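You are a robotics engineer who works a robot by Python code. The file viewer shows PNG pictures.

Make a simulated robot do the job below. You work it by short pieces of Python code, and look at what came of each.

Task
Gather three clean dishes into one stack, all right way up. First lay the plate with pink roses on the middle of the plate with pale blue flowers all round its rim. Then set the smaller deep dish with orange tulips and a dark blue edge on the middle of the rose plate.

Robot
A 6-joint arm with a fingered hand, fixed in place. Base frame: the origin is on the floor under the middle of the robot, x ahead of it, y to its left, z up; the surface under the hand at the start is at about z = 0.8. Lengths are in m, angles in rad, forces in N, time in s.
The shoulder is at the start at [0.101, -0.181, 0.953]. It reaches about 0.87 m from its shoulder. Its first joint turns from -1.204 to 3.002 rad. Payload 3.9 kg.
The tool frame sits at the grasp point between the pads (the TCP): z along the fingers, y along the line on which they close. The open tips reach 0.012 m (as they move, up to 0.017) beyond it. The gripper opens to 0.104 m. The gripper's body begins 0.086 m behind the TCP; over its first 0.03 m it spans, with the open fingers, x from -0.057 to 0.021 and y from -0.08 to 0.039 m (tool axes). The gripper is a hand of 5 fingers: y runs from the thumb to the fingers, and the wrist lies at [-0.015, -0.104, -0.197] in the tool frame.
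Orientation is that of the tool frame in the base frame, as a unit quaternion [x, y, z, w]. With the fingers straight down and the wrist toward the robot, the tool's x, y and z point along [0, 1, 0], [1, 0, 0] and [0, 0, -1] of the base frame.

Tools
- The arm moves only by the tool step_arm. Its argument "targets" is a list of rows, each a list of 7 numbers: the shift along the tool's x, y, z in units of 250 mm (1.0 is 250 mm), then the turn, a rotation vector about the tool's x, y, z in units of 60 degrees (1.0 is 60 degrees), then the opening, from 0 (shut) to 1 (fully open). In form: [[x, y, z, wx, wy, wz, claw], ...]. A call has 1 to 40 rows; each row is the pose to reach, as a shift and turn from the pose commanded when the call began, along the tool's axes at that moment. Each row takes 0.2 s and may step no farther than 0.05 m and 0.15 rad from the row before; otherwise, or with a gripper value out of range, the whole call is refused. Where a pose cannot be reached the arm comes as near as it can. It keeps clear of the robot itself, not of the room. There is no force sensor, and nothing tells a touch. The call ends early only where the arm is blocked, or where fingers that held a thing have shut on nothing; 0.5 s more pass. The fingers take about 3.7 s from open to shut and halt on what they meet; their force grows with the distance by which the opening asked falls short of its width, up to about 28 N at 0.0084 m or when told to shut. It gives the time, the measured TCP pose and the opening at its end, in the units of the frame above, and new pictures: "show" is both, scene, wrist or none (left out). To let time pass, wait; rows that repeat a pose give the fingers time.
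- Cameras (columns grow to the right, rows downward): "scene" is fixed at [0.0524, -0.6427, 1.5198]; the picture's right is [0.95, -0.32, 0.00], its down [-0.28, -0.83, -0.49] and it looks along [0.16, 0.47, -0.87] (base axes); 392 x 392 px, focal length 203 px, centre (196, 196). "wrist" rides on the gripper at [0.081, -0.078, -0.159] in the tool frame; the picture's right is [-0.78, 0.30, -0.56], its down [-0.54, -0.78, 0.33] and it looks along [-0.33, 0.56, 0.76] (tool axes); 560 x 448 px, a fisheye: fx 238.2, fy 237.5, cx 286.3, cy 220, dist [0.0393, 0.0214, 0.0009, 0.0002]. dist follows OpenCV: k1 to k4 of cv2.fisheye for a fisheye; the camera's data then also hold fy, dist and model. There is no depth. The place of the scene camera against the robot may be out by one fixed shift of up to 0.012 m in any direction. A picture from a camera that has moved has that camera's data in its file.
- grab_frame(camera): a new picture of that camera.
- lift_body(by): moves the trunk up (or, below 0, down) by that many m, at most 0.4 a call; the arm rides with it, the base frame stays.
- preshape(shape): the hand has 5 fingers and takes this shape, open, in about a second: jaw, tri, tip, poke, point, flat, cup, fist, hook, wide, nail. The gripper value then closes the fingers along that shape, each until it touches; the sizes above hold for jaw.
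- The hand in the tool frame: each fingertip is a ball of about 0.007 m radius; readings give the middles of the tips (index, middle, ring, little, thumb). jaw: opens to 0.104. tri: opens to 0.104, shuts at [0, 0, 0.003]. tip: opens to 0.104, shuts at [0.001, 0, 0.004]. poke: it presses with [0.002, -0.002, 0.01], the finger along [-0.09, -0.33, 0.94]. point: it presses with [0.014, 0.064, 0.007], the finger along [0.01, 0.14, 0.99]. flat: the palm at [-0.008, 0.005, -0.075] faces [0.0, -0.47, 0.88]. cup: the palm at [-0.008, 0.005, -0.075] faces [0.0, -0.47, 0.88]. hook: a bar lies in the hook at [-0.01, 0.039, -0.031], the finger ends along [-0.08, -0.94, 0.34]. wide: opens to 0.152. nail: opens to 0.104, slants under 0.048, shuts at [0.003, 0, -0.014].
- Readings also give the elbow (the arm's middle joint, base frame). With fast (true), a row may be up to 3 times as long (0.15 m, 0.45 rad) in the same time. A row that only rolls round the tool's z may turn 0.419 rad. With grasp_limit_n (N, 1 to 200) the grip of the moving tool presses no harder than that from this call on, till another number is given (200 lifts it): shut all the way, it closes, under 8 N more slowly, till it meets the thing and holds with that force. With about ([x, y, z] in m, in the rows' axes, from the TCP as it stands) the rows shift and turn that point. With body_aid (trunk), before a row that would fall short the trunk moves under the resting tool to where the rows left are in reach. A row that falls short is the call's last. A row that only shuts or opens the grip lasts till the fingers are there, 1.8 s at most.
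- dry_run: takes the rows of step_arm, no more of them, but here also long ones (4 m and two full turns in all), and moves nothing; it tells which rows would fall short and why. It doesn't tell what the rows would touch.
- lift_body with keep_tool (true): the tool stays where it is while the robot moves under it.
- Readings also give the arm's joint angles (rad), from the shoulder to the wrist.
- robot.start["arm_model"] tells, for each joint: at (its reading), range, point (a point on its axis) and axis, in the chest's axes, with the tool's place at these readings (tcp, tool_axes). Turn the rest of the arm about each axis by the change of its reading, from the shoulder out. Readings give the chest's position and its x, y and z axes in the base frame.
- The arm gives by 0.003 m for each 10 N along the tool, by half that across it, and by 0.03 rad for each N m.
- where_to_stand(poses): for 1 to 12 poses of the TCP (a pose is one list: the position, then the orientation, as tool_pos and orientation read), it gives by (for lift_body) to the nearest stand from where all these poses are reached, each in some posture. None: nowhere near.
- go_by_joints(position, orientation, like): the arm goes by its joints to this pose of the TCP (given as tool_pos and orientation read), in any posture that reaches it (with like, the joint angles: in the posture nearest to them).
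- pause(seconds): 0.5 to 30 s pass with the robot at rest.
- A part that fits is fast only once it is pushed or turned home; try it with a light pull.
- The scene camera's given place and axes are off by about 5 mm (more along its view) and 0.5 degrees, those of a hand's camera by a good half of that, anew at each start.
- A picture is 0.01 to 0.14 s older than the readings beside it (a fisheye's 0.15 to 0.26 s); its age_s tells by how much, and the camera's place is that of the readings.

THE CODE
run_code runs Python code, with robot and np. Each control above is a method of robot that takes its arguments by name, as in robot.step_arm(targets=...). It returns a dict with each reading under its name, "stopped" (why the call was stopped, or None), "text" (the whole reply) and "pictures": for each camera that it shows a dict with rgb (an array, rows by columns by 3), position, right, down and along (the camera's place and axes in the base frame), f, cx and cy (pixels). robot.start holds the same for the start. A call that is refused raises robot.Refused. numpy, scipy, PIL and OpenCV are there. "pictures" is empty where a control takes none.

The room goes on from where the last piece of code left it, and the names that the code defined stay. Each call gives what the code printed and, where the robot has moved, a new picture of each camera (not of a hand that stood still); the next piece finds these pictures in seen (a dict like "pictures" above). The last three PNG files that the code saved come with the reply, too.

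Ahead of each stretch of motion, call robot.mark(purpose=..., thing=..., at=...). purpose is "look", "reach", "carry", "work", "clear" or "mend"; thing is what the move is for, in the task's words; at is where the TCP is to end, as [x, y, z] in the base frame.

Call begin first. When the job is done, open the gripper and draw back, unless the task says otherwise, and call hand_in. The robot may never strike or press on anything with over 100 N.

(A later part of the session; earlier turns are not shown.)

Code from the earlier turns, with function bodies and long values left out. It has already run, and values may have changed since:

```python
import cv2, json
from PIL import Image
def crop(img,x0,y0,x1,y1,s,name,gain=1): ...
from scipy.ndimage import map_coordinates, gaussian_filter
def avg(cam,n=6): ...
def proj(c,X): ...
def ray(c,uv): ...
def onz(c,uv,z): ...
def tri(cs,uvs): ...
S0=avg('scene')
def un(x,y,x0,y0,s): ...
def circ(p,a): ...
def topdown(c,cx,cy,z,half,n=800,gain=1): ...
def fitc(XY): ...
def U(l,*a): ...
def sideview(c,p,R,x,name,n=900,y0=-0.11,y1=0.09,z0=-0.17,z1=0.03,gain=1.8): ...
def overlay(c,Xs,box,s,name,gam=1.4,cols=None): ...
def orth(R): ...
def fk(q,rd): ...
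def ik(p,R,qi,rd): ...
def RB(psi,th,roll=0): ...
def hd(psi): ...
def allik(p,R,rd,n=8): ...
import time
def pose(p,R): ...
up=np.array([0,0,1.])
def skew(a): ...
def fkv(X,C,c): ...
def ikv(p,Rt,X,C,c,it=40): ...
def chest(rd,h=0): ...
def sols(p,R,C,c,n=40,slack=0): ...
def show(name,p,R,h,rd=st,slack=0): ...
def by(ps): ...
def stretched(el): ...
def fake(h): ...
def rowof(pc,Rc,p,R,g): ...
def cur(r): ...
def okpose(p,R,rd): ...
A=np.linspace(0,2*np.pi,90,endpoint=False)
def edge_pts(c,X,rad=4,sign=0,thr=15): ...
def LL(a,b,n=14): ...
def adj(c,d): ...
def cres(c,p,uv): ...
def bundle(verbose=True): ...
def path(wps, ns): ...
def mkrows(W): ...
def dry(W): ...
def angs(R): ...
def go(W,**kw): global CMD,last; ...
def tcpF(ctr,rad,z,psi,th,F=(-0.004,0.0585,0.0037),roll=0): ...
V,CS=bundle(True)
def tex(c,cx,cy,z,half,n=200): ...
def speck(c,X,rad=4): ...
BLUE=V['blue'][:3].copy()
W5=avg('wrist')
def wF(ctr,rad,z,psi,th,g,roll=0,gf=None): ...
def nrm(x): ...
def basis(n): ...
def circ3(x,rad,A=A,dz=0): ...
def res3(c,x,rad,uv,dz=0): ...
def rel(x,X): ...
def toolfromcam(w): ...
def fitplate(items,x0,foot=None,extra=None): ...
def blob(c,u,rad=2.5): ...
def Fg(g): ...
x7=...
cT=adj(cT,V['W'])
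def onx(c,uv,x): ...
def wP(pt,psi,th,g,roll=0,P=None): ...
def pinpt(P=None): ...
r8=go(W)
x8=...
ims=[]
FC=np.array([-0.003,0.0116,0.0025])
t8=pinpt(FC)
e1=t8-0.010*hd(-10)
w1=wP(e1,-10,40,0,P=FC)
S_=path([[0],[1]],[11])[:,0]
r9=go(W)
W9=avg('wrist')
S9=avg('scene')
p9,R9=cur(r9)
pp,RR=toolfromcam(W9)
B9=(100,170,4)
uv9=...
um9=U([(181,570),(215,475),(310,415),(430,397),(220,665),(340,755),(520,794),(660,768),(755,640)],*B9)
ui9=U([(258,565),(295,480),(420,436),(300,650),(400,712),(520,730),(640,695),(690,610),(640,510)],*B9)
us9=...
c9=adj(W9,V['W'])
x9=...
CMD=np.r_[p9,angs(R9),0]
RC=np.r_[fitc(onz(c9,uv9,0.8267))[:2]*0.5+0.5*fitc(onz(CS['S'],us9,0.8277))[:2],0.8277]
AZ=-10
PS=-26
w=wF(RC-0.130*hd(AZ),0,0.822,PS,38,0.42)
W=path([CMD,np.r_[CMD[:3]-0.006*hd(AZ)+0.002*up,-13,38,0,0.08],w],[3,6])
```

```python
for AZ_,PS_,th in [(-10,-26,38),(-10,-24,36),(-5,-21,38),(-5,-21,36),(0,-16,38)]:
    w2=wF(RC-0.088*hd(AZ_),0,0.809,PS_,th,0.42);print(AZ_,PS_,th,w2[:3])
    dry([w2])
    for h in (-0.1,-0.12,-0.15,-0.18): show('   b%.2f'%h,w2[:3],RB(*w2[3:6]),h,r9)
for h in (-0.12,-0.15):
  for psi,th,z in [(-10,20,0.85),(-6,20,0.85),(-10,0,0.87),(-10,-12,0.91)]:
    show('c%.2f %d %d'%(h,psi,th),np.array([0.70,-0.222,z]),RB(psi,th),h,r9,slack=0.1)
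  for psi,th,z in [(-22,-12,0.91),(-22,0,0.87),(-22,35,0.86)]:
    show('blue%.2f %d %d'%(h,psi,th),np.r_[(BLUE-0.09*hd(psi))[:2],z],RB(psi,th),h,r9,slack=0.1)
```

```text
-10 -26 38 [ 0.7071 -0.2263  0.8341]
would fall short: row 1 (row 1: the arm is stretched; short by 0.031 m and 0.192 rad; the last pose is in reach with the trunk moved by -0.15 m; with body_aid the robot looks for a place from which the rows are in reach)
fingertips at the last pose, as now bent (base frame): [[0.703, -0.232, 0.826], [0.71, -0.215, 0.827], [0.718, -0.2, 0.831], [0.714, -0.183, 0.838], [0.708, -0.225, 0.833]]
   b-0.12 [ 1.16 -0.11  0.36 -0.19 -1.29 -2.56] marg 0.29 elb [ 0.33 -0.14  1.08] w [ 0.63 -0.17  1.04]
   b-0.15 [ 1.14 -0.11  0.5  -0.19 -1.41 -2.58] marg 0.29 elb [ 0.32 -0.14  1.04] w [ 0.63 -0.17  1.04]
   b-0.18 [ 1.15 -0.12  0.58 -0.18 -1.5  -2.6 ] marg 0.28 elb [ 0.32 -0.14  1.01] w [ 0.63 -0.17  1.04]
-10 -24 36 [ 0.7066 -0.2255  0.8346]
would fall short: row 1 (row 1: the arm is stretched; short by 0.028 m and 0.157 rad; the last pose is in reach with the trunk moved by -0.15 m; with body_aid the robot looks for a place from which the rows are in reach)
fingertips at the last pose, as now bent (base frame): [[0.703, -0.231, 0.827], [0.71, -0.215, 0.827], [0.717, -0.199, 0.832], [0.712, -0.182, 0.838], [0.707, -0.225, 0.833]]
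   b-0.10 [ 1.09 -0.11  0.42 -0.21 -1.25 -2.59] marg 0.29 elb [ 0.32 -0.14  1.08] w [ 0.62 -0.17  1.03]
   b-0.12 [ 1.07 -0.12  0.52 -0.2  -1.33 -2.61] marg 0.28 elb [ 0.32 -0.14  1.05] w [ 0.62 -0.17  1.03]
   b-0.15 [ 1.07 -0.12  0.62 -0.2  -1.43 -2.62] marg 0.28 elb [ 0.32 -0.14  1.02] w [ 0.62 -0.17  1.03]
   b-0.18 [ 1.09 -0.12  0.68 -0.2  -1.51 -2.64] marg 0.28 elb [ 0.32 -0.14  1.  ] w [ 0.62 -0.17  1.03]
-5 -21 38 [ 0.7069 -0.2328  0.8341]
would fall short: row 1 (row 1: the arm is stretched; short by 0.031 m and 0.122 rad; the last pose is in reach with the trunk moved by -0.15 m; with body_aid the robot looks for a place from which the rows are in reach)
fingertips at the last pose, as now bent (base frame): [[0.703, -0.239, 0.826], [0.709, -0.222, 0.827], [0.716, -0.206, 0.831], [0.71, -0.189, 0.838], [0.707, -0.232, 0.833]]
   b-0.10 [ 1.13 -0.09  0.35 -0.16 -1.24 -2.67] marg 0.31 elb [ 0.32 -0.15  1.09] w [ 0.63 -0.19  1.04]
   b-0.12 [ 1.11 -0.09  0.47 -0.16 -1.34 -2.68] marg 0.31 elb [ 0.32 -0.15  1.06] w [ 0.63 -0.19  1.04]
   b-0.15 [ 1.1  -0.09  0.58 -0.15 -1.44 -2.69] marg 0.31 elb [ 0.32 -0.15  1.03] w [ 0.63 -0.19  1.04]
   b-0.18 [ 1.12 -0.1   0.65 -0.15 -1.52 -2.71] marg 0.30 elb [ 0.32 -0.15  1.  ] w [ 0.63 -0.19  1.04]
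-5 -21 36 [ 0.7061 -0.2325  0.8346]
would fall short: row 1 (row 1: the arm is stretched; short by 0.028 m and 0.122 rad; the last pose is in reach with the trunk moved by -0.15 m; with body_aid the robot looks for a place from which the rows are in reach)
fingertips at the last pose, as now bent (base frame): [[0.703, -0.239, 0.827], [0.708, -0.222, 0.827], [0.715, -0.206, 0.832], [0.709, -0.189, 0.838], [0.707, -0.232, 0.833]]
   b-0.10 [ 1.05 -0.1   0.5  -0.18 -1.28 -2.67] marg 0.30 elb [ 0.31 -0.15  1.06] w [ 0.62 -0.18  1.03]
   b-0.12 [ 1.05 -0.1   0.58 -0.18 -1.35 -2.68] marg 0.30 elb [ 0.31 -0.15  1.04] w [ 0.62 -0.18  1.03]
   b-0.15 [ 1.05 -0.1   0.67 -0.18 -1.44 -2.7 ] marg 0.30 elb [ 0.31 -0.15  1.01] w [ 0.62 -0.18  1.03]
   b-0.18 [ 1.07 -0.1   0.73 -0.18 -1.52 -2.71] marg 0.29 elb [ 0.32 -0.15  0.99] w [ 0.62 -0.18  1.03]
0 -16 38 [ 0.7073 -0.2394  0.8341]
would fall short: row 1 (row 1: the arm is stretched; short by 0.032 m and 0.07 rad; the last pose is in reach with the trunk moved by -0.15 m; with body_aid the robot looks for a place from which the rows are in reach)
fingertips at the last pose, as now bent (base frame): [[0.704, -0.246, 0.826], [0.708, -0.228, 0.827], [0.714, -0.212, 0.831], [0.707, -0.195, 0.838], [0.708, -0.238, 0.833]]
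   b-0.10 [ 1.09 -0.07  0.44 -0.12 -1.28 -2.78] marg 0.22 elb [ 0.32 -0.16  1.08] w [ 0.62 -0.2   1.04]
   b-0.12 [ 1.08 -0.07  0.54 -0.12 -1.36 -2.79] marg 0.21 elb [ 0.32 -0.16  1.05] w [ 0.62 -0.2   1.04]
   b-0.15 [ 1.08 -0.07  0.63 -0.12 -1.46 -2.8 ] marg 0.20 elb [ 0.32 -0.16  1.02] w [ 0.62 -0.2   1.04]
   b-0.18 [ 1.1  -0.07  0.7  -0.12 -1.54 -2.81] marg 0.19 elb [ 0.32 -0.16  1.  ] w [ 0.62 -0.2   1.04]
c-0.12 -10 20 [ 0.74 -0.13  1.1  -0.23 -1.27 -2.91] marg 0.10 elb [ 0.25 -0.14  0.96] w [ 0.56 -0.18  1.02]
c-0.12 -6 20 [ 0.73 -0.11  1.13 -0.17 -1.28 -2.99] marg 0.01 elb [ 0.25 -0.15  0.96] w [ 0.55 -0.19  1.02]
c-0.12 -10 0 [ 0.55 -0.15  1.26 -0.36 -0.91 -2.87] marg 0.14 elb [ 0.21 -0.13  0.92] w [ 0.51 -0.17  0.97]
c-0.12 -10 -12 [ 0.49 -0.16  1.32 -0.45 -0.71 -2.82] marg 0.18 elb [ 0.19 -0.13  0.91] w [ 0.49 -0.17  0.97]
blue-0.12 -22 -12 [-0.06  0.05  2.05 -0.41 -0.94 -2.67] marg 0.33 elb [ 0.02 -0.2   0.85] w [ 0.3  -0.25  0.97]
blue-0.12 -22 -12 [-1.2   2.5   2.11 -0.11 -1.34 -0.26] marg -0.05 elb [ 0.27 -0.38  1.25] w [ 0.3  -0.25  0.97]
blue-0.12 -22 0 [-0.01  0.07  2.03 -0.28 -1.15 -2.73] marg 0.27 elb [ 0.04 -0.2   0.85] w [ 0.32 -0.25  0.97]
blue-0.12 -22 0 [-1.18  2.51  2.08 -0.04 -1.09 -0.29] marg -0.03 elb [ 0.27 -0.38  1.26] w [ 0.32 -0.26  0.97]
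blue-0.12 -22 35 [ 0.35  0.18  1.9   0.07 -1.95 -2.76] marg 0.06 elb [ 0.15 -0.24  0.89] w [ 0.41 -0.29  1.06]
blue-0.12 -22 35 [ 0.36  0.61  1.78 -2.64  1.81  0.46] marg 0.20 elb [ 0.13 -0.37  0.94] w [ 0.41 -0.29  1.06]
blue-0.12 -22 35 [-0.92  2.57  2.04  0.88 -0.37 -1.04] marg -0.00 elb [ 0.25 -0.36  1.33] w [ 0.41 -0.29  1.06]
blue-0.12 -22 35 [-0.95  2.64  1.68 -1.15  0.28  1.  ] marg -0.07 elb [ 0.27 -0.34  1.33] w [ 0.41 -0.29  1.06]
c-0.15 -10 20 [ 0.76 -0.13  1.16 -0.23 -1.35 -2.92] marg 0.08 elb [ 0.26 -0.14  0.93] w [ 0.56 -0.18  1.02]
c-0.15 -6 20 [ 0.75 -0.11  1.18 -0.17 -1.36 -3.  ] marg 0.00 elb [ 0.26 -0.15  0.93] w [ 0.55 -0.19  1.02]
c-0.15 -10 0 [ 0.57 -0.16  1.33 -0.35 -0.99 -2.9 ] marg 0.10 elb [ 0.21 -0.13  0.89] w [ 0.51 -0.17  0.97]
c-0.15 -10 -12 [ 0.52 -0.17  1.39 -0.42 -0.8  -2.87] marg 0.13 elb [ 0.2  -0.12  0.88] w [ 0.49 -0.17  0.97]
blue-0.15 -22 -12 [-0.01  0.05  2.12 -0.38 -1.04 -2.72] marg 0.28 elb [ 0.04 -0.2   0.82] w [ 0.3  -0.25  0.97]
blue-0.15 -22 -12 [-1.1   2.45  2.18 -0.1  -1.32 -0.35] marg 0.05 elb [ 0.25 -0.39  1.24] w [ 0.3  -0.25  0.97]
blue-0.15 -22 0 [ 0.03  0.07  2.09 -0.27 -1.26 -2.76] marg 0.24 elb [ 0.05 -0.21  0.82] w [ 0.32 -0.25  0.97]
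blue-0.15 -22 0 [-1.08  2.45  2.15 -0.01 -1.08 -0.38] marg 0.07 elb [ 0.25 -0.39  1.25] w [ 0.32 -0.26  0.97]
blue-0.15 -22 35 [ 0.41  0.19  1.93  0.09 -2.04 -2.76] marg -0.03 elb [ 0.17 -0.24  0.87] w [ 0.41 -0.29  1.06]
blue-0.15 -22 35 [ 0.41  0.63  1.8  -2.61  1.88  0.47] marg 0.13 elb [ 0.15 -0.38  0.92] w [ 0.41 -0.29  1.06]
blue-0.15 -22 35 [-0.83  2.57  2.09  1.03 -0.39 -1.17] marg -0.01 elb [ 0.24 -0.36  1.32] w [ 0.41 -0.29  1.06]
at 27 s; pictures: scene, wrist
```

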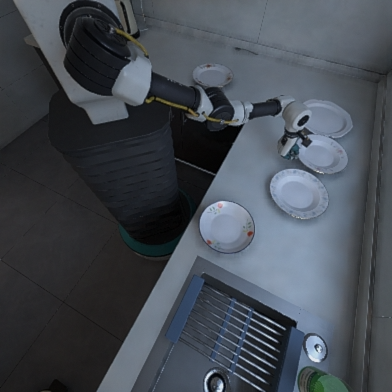

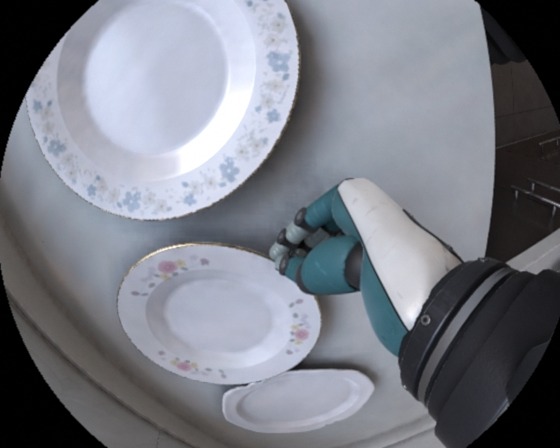

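```python
AZ=-11;PS=-27
w=wF(RC-0.131*hd(AZ),0,0.822,PS,37,0.42)
W=path([CMD,np.r_[CMD[:3]-0.006*hd(AZ)+0.002*up,-13,38,0,0.08],w],[3,6])
robot.mark(purpose='mend',thing='plate with pink roses',at=[float(v) for v in w[:3]])
r10=go(W)
r10=robot.lift_body(by=-0.14,keep_tool=True);last=r10;print(r10['text'])
time.sleep(0.6)
W10=avg('wrist');S10=avg('scene');p10,R10=cur(r10);print(p10-CMD[:3],angs(R10))
pp,RR=toolfromcam(W10)
overlay(adj(W10,V['W']),[np.array(r10['fingertips'])@RR.T+pp,circ(np.r_[RC,0.1133],A),circ(V['blue'],A)],(100,150,380,400),4,'a.png',1.2)
overlay(adj(W10,V['W']),[np.array(r10['fingertips'])@RR.T+pp],(265,175,365,265),11,'b.png',1.6)
print(robot.dry_run(targets=[[0,0,0,0,0,0,0.42]])['text'])
print(np.array(r10['fingertips'])@RB(*CMD[3:6]).T+CMD[:3])
dry([wF(RC-0.088*hd(AZ),0,0.809,PS,38,0.42)])
```

```text
t: 29.1
tool_pos: [0.6665, -0.2165, 0.8484]
orientation: [-0.466, 0.764, -0.381, 0.234]
width: 0.0417
shape: jaw
fingertips: [[0.0061, 0.0278, 0.0035], [-0.0108, 0.0274, 0.0045], [-0.0278, 0.0284, -0.0002], [-0.0426, 0.031, -0.0123], [0.0, -0.0288, 0.0031]]
joint angles: [0.892, -0.138, 0.0, 0.525, -0.257, -1.182, -2.501]
elbow: [0.2837, -0.1371, 1.1194]
joints allow a turn about the tool's z of: [2.094, -0.175]
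trunk travel left (down, up): [-0.407, 0.051]
chest position: [-0.0244, -0.0012, 1.3037]
chest axes: [[1.0, 0.0, -0.0097], [0.0, 1.0, 0.0016], [0.0097, -0.0016, 1.0]]
stopped None meas-cmd [0.0019 0.     0.0011] [-27.17  36.9    0.14]
tips [[ 0.6514 -0.2155  0.8241]
 [ 0.66   -0.201   0.8238]
 [ 0.6639 -0.1839  0.8259]
 [ 0.6607 -0.1656  0.8311]
 [ 0.6841 -0.2256  0.8696]]
t: 31.9
tool_pos: [0.6657, -0.2161, 0.8494]
orientation: [-0.466, 0.764, -0.381, 0.234]
width: 0.0424
shape: jaw
fingertips: [[0.0061, 0.0278, 0.0035], [-0.0113, 0.0301, 0.0037], [-0.0278, 0.0284, -0.0002], [-0.0426, 0.031, -0.0123], [-0.0001, -0.0298, 0.0027]]
joint angles: [0.909, -0.175, 0.0, 1.138, -0.276, -1.71, -2.628]
elbow: [0.2964, -0.1238, 0.9617]
trunk travel left (down, up): [-0.267, 0.191]
chest position: [-0.0023, -0.0025, 1.1636]
chest axes: [[0.9953, 0.0001, -0.0972], [0.0, 1.0, 0.0016], [0.0972, -0.0016, 0.9953]]
[0.0011 0.0004 0.0021] [-27.1676  36.9039   0.1408]
every row is in reach
fingertips at the last pose, as now bent (base frame): [[0.65, -0.216, 0.824], [0.657, -0.2, 0.823], [0.662, -0.184, 0.825], [0.659, -0.165, 0.831], [0.683, -0.226, 0.871]]
[[ 0.6494 -0.2157  0.823 ]
 [ 0.6562 -0.1996  0.8211]
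 [ 0.6618 -0.1839  0.8248]
 [ 0.6585 -0.1657  0.83  ]
 [ 0.6825 -0.2256  0.8695]]
every row is in reach
fingertips at the last pose, as now bent (base frame): [[0.693, -0.224, 0.811], [0.7, -0.209, 0.81], [0.705, -0.192, 0.812], [0.702, -0.174, 0.818], [0.726, -0.234, 0.857]]
at 32 s; pictures: scene, wrist, a.png, b.png
```

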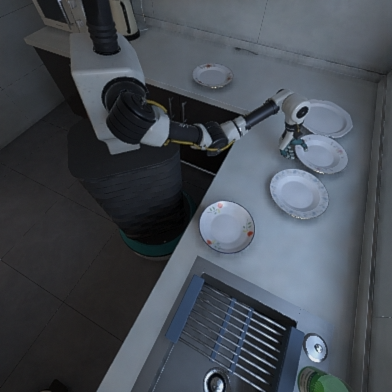

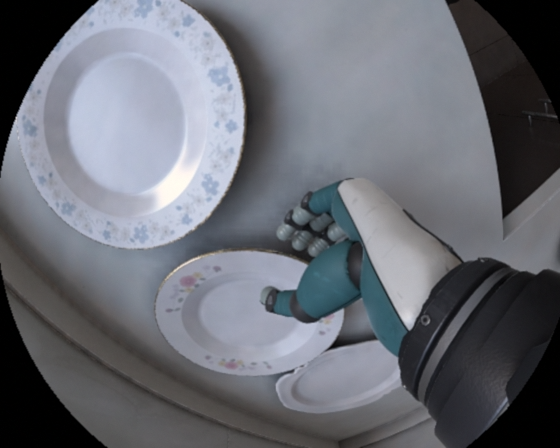

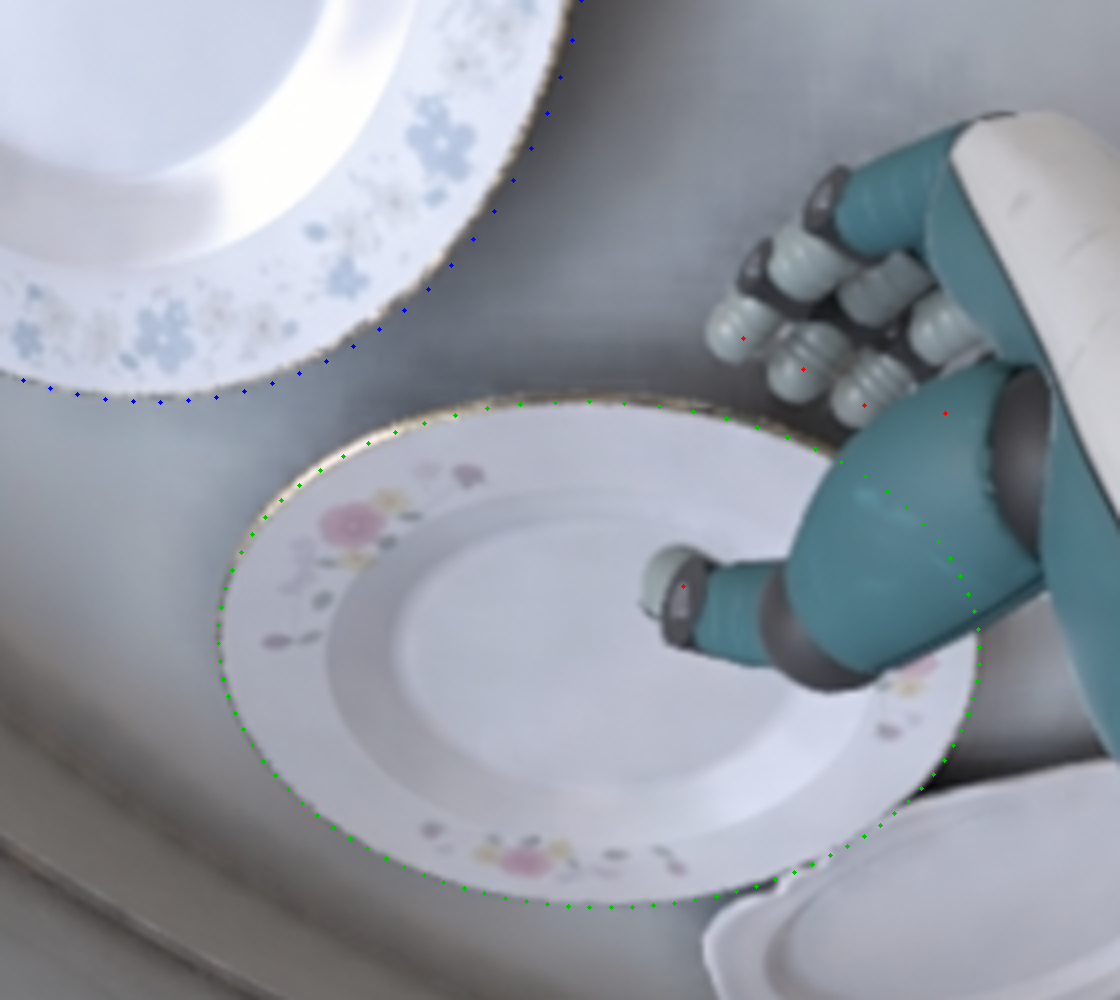

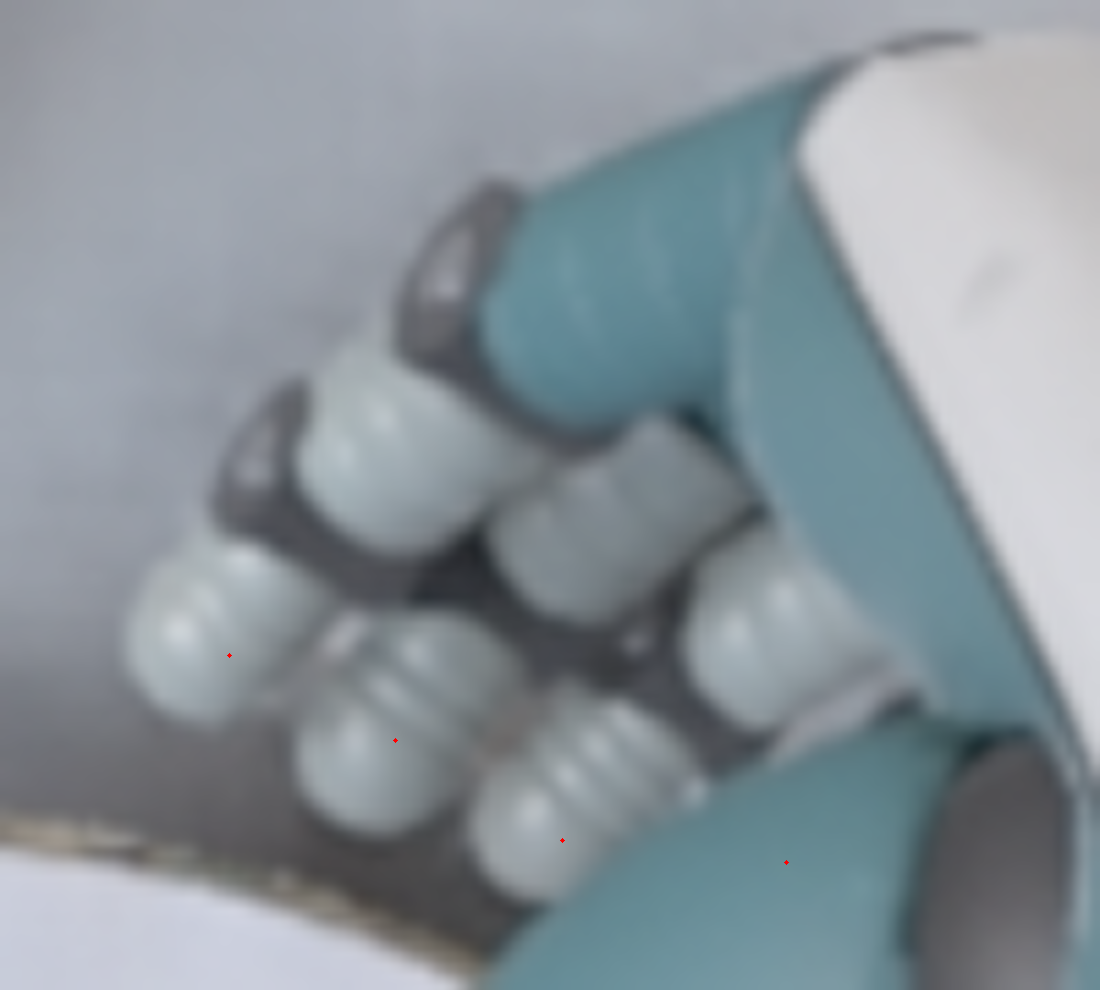

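```python
CMD[:3]+=[0.0005,-0.0002,0.001]
def look(r,ctr=None,box=(100,150,380,400),s=4,R_=0.1133):
    global Wl,Sl,pp,RR,cl,TP
    time.sleep(0.8)
    Wl=avg('wrist');Sl=avg('scene');pp,RR=toolfromcam(Wl);cl=adj(Wl,V['W']);TP=np.array(r['fingertips'])@RR.T+pp
    L=[TP]+([circ(np.r_[ctr,R_],A),circ(V['blue'],A)] if ctr is not None else [])
    overlay(cl,L,box,s,'a.png',1.2)
    overlay(cl,[TP],(255,190,355,290),10,'b.png',1.6)
w=wF(RC-0.122*hd(AZ),0,0.8102,PS,38,0.42)
W=path([CMD,wF(RC-0.129*hd(AZ),0,0.813,PS,38,0.42),w],[2,2])
robot.mark(purpose='mend',thing='plate with pink roses',at=[float(v) for v in wF(RC-0.09*hd(AZ),0,0.81,PS,38,0.42)[:3]])
r11=go(W);look(r11,RC);W11=Wl;S11=Sl
```

```text
t: 33.8
tool_pos: [0.672, -0.216, 0.8353]
orientation: [-0.468, 0.767, -0.374, 0.23]
width: 0.0431
shape: jaw
fingertips: [[0.0061, 0.0278, 0.0035], [-0.0111, 0.0279, 0.0044], [-0.0278, 0.0284, -0.0002], [-0.0426, 0.031, -0.0123], [-0.0001, -0.0298, 0.0027]]
joint angles: [0.935, -0.161, 0.0, 1.052, -0.251, -1.667, -2.615]
elbow: [0.2977, -0.1308, 0.9655]
joints allow a turn about the tool's z of: [2.443, -0.524]
trunk travel left (down, up): [-0.267, 0.191]
chest position: [-0.0025, -0.0024, 1.1637]
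chest axes: [[0.9953, 0.0002, -0.0969], [0.0, 1.0, 0.0014], [0.0969, -0.0014, 0.9953]]
stopped None meas-cmd [-0.0018  0.0025  0.    ] [-27.14  37.91   0.16]
tips [[ 0.6565 -0.2148  0.8112]
 [ 0.6649 -0.1998  0.8106]
 [ 0.669  -0.1832  0.8131]
 [ 0.6659 -0.1649  0.8185]
 [ 0.6902 -0.2253  0.8572]]
at 34 s; pictures: scene, wrist, a.png, b.png
```

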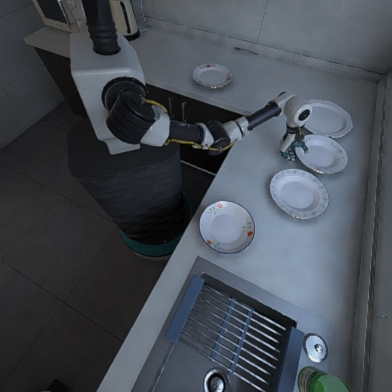

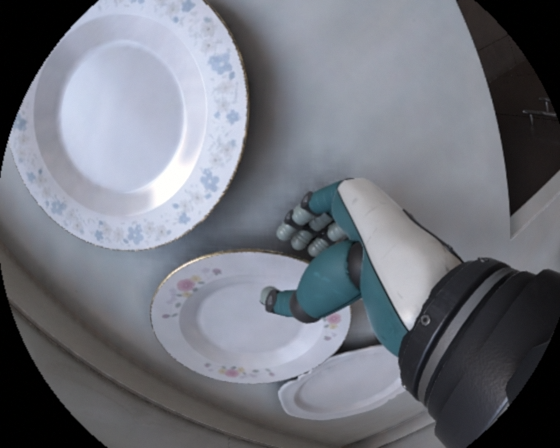

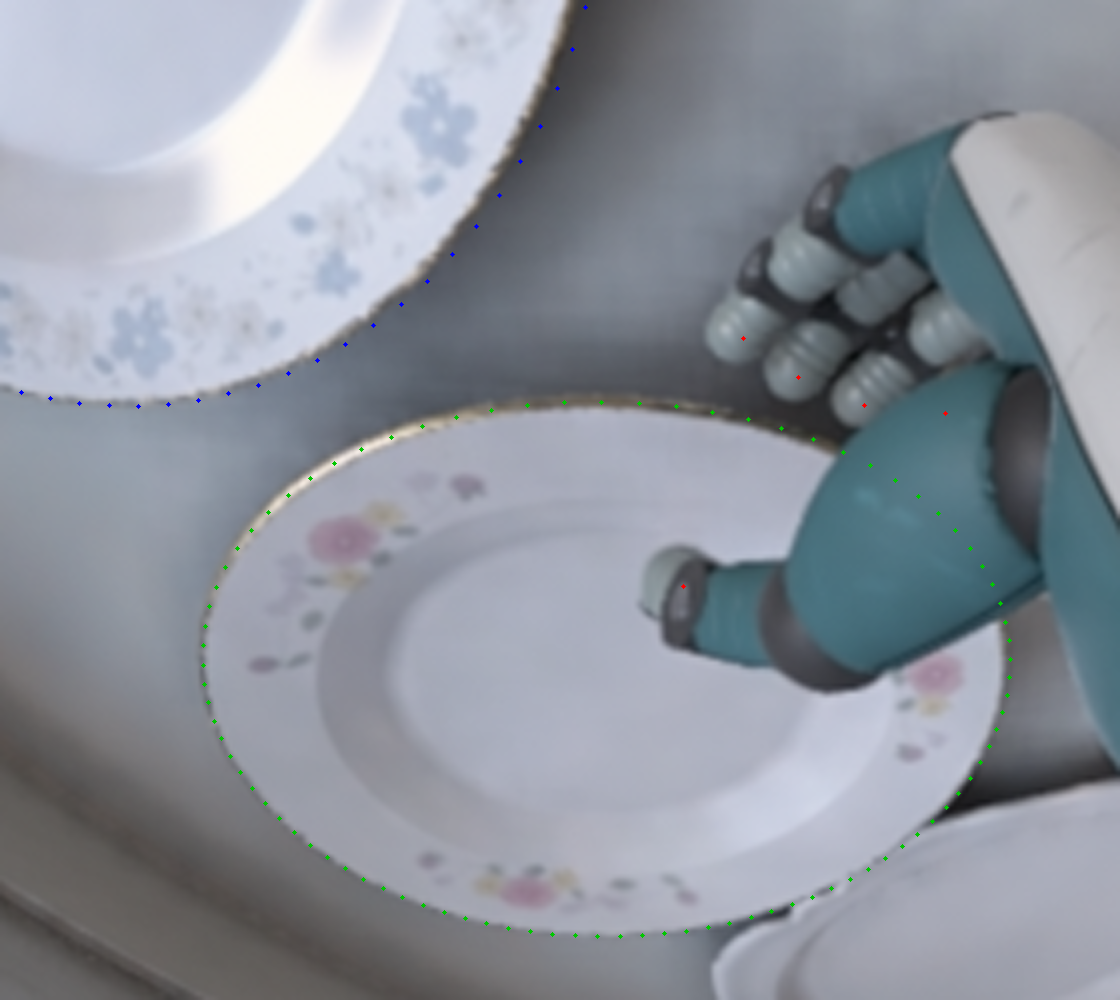

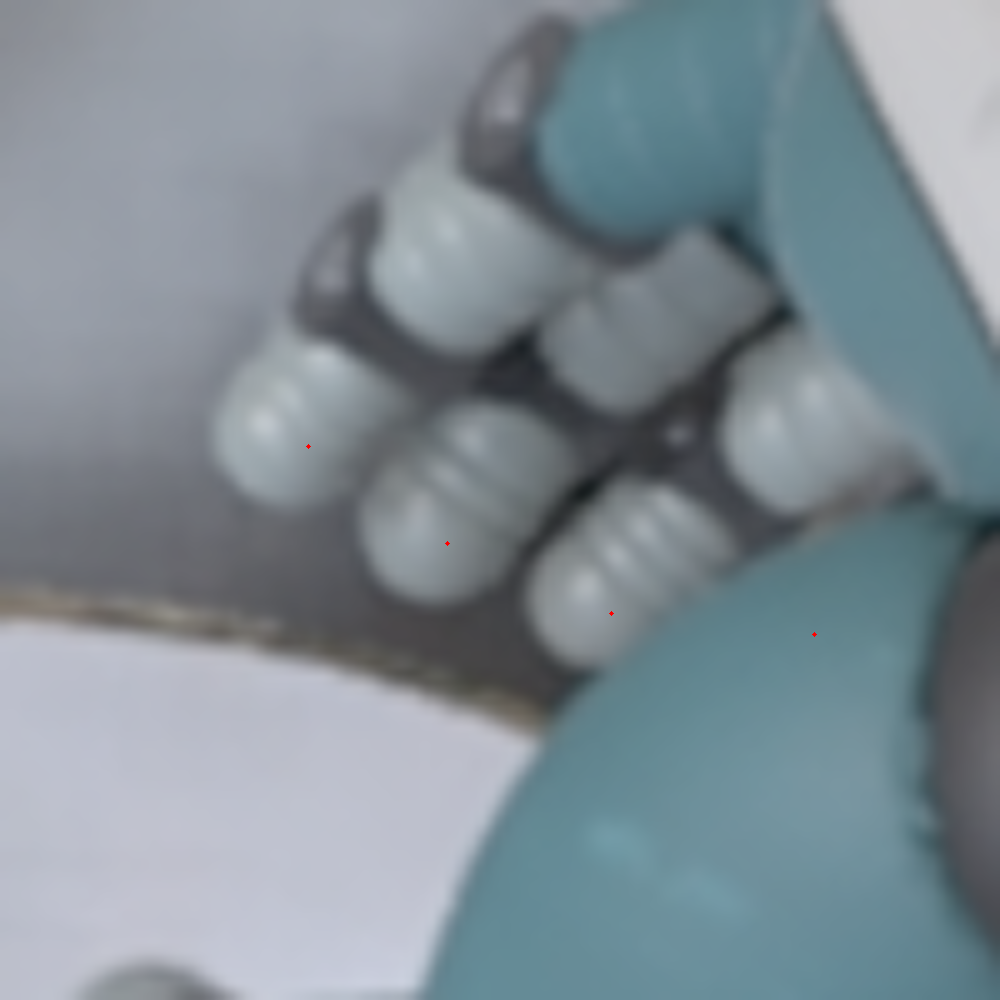

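```python
W=path([CMD,wF(RC-0.105*hd(AZ),0,0.8095,PS,38,0.42),wF(RC-0.089*hd(AZ),0,0.809,PS,38,0.42)],[4,4])
r12=go(W);look(r12,RC);W12=Wl;S12=Sl
print(np.hypot(*(TP[:,:2]-RC[:2]).T)-0.1133,TP[:,2])
d=np.abs(S12['rgb']/S12['rgb'][180:260,330:360].mean()-S11['rgb']/S11['rgb'][180:260,330:360].mean())*1000
crop(np.hstack([S12['rgb'][90:200,265:360]*1.4,d[90:200,265:360]]),0,0,190,110,6,'c.png')
print(onz(CS['S'],[blob(S,un(985,437,270,120,14)) for S in (S9,S11,S12)],0.824))
```

```text
t: 35.8
tool_pos: [0.704, -0.224, 0.8366]
orientation: [-0.471, 0.767, -0.37, 0.229]
width: 0.0429
shape: jaw
fingertips: [[0.0061, 0.0278, 0.0035], [-0.0111, 0.0279, 0.0044], [-0.0278, 0.0284, -0.0002], [-0.0426, 0.032, -0.0118], [-0.0001, -0.0298, 0.0027]]
joint angles: [1.073, -0.131, 0.0, 0.791, -0.209, -1.553, -2.59]
elbow: [0.3246, -0.14, 1.0002]
joints allow a turn about the tool's z of: [2.269, -0.873]
trunk travel left (down, up): [-0.267, 0.191]
chest position: [-0.0032, -0.0014, 1.1631]
chest axes: [[0.9954, 0.0001, -0.0958], [0.0, 1.0, 0.0012], [0.0958, -0.0012, 0.9954]]
stopped None meas-cmd [-0.0022  0.0008  0.0025] [-26.82  38.4    0.16]
tips [[ 0.6883 -0.2228  0.8126]
 [ 0.6967 -0.2078  0.812 ]
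 [ 0.7007 -0.1911  0.8145]
 [ 0.6972 -0.1728  0.819 ]
 [ 0.7224 -0.2333  0.8583]]
[-0.0191 -0.0246 -0.0224 -0.0101 -0.0536] [0.8119 0.8113 0.8138 0.8182 0.8575]
[[ 0.8732 -0.2467  0.824 ]
 [ 0.873  -0.2469  0.824 ]
 [ 0.8804 -0.252   0.824 ]]
at 36 s; pictures: scene, wrist, a.png, b.png, c.png
```

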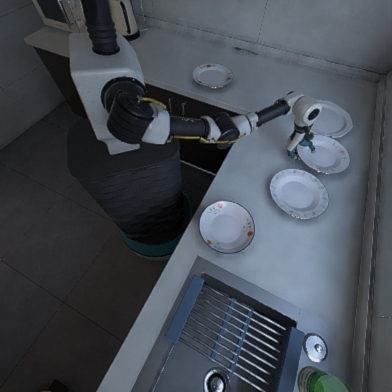

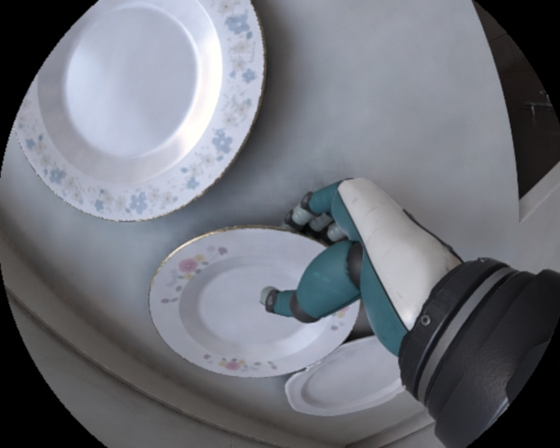

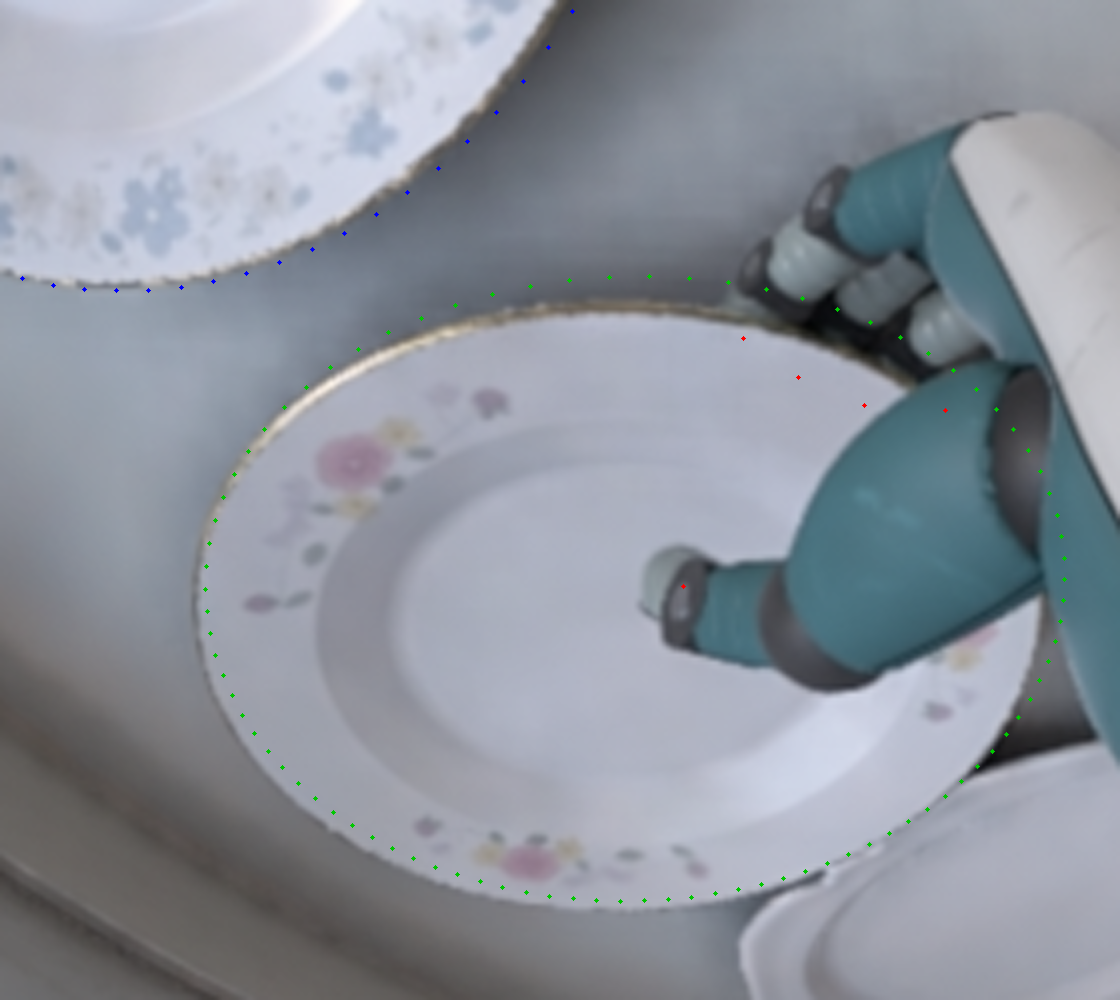

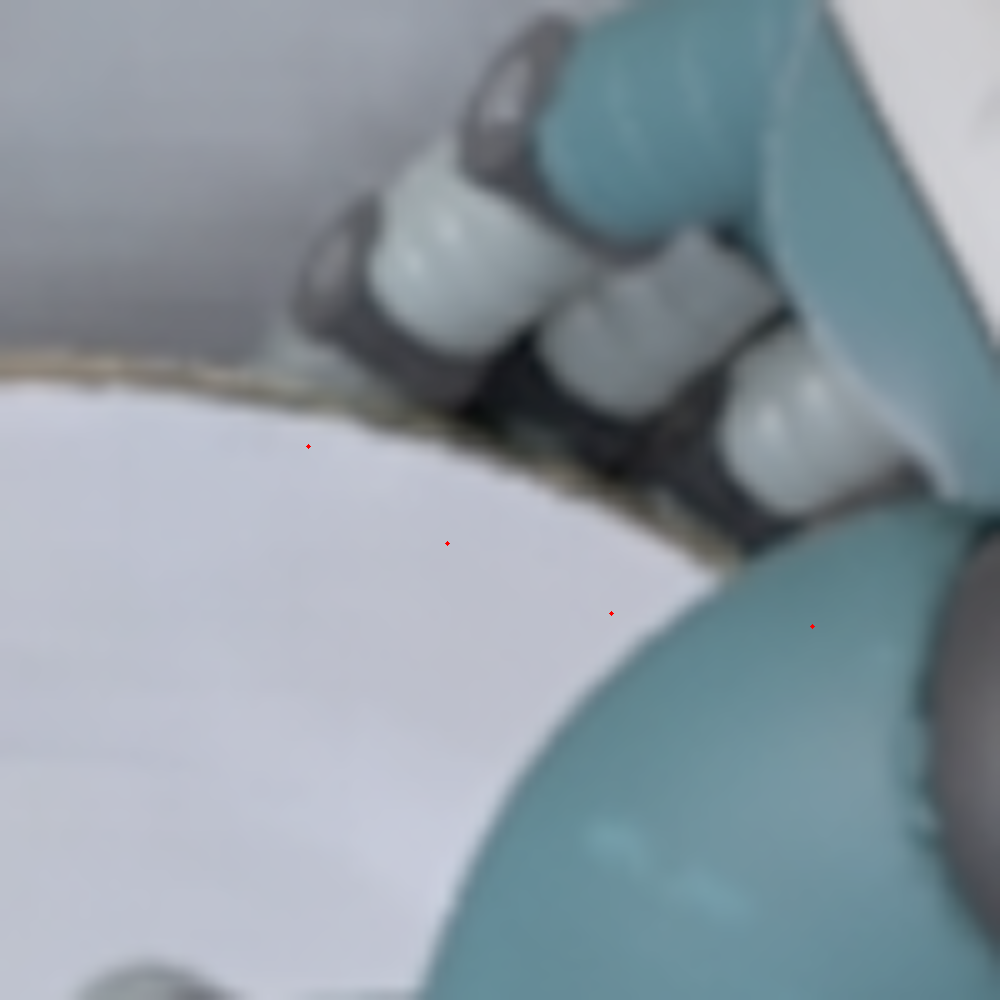

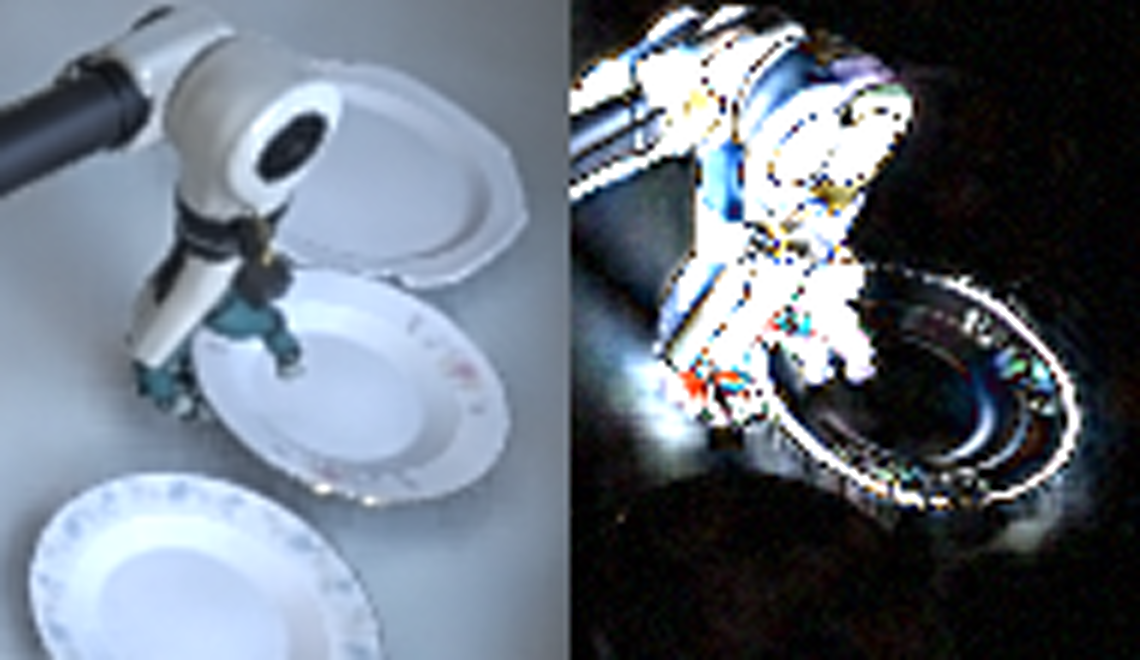

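```python
def autoedge(c,x,rad,dz=-0.001,mask=None,n=72,sr=5):
    # locate the gold/dark edge line: least blue-minus-red/brightness along the normal
    a=np.linspace(0,2*np.pi,n,endpoint=False);uv=proj(c,circ3(x,rad,a,dz));uo=proj(c,circ3(x,rad+0.001,a,dz))
    t=np.roll(uv,-1,0)-np.roll(uv,1,0);t/=np.linalg.norm(t,axis=1)[:,None];nn=np.c_[t[:,1],-t[:,0]];nn*=np.sign(((uo-uv)*nn).sum(1))[:,None]
    g=c['rgb'][...,2];s=np.linspace(-sr,sr,sr*20+1);out=[]
    for u,n_ in zip(uv,nn):
        if mask is not None and not mask(u): continue
        pr=map_coordinates(g,[u[1]+s*n_[1],u[0]+s*n_[0]],order=1);d=gaussian_filter(np.gradient(pr,s),5);i=d.argmin()
        if d[i]<-12 and 0<i<len(s)-1: out.append(u+s[i]*n_)
    return np.array(out)
B12=(100,150,4)
uv12=U([(192,590),(215,490),(290,400),(420,330),(560,302),(660,300),(770,316),(860,350),(915,383),(1042,620),(1025,705),(975,780),(760,893),(620,911),(450,888),(310,815),(220,700)],*B12)
c12=adj(W12,V['W']);f=fitc(onz(c12,uv12,0.8267));print(f)
x12=fitplate([(c12,uv12,0.1133,-0.0015,1)],np.r_[f[:2],0.8277,0.005,0.005],foot=(0.06,0.0272,0.8005))
print(rel(x12,TP)-[0.1133,0])
Bb=(255,190,10)
for nm,u,x in [('idx tip',(290,432),0.0061),('idx distal pad',(335,400),0.007),('idx mid pad',(450,275),0.008),('mid tip',(435,528),-0.011),('mid distal pad',(490,475),-0.011),('mid mid pad',(612,348),-0.011),('ring tip',(595,600),-0.0278),('ring distal pad',(660,545),-0.0278),('ring mid pad',(795,442),-0.028)]:
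    Xt=onx(cT,un(*u,*Bb),x)[0];Xw=RR@Xt+pp
    print(nm,Xt,Xw,rel(x12,Xw)-[0.1133,0])
```

```text
[ 0.7902 -0.2341  0.1155  0.0012]
plate [ 0.7879 -0.2361  0.8298] tilt 1.5 toward az -113 rms 0.67
[[-0.0126 -0.0172]
 [-0.0176 -0.0182]
 [-0.0151 -0.0162]
 [-0.0027 -0.0122]
 [-0.048   0.0283]]
idx tip [0.0061 0.031  0.0081] [ 0.6898 -0.2231  0.8065] [[-0.0142 -0.0226]]
idx distal pad [ 0.007   0.0308 -0.0005] [ 0.6835 -0.2209  0.812 ] [[-0.0076 -0.0171]]
idx mid pad [ 0.008   0.0378 -0.0157] [ 0.6685 -0.2145  0.8159] [[ 0.0081 -0.0131]]
mid tip [-0.011   0.0304  0.0072] [ 0.6972 -0.2078  0.8076] [[-0.0182 -0.0219]]
mid distal pad [-0.011   0.0342  0.0004] [ 0.6904 -0.2043  0.8089] [[-0.0106 -0.0207]]
mid mid pad [-0.011   0.0434 -0.0138] [ 0.6753 -0.1966  0.8104] [[ 0.0061 -0.0191]]
ring tip [-0.0278  0.0308  0.003 ] [ 0.7017 -0.1912  0.8099] [[-0.0161 -0.02  ]]
ring distal pad [-0.0278  0.0346 -0.0051] [ 0.6939 -0.1872  0.812 ] [[-0.0073 -0.018 ]]
ring mid pad [-0.028   0.0409 -0.0214] [ 0.6792 -0.1795  0.8172] [[ 0.0093 -0.0128]]
at 36 s; pictures: none, as the robot has not moved
```

```python
Fp=Fg(0.42);t=pinpt(Fp)
W=path([CMD,wP(t-0.0028*up+0.001*hd(-14),PS,38,0.42,-2,Fp),wP(t-0.003*up+0.0095*hd(-14),PS,38,0.42,-2,Fp)],[2,3])
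r13=go(W);look(r13,np.r_[x12[:2],0.8277]);W13=Wl;S13=Sl
print(rel(x12,TP)-[0.1133,0])
print(onz(CS['S'],[blob(S,un(1000,440,270,120,14)) for S in (S11,S12,S13)],0.824))
```

```text
t: 37.2
tool_pos: [0.7135, -0.2245, 0.8355]
orientation: [-0.478, 0.764, -0.377, 0.214]
width: 0.0429
shape: jaw
fingertips: [[0.0061, 0.0278, 0.0035], [-0.0111, 0.0279, 0.0044], [-0.0278, 0.0284, -0.0002], [-0.0419, 0.0315, -0.0123], [-0.0001, -0.0298, 0.0027]]
joint angles: [1.154, -0.133, 0.0, 0.625, -0.23, -1.494, -2.573]
elbow: [0.336, -0.1392, 1.0263]
joints allow a turn about the tool's z of: [2.269, -0.524]
trunk travel left (down, up): [-0.267, 0.191]
chest position: [-0.0057, -0.001, 1.1619]
chest axes: [[0.9955, 0.0001, -0.0948], [0.0, 1.0, 0.0009], [0.0948, -0.0009, 0.9955]]
stopped None meas-cmd [-0.0023  0.0018  0.0043] [-26.86  38.65  -1.91]
tips [[ 0.6973 -0.224   0.8118]
 [ 0.7057 -0.209   0.8106]
 [ 0.7098 -0.1923  0.8125]
 [ 0.706  -0.1744  0.8172]
 [ 0.7324 -0.2331  0.8571]]
[[-0.0215 -0.0183]
 [-0.0263 -0.02  ]
 [-0.0233 -0.0186]
 [-0.0103 -0.0143]
 [-0.0577  0.0268]]
[[ 0.8731 -0.247   0.824 ]
 [ 0.8802 -0.2521  0.824 ]
 [ 0.8846 -0.2565  0.824 ]]
at 37 s; pictures: scene, wrist, a.png, b.png
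```

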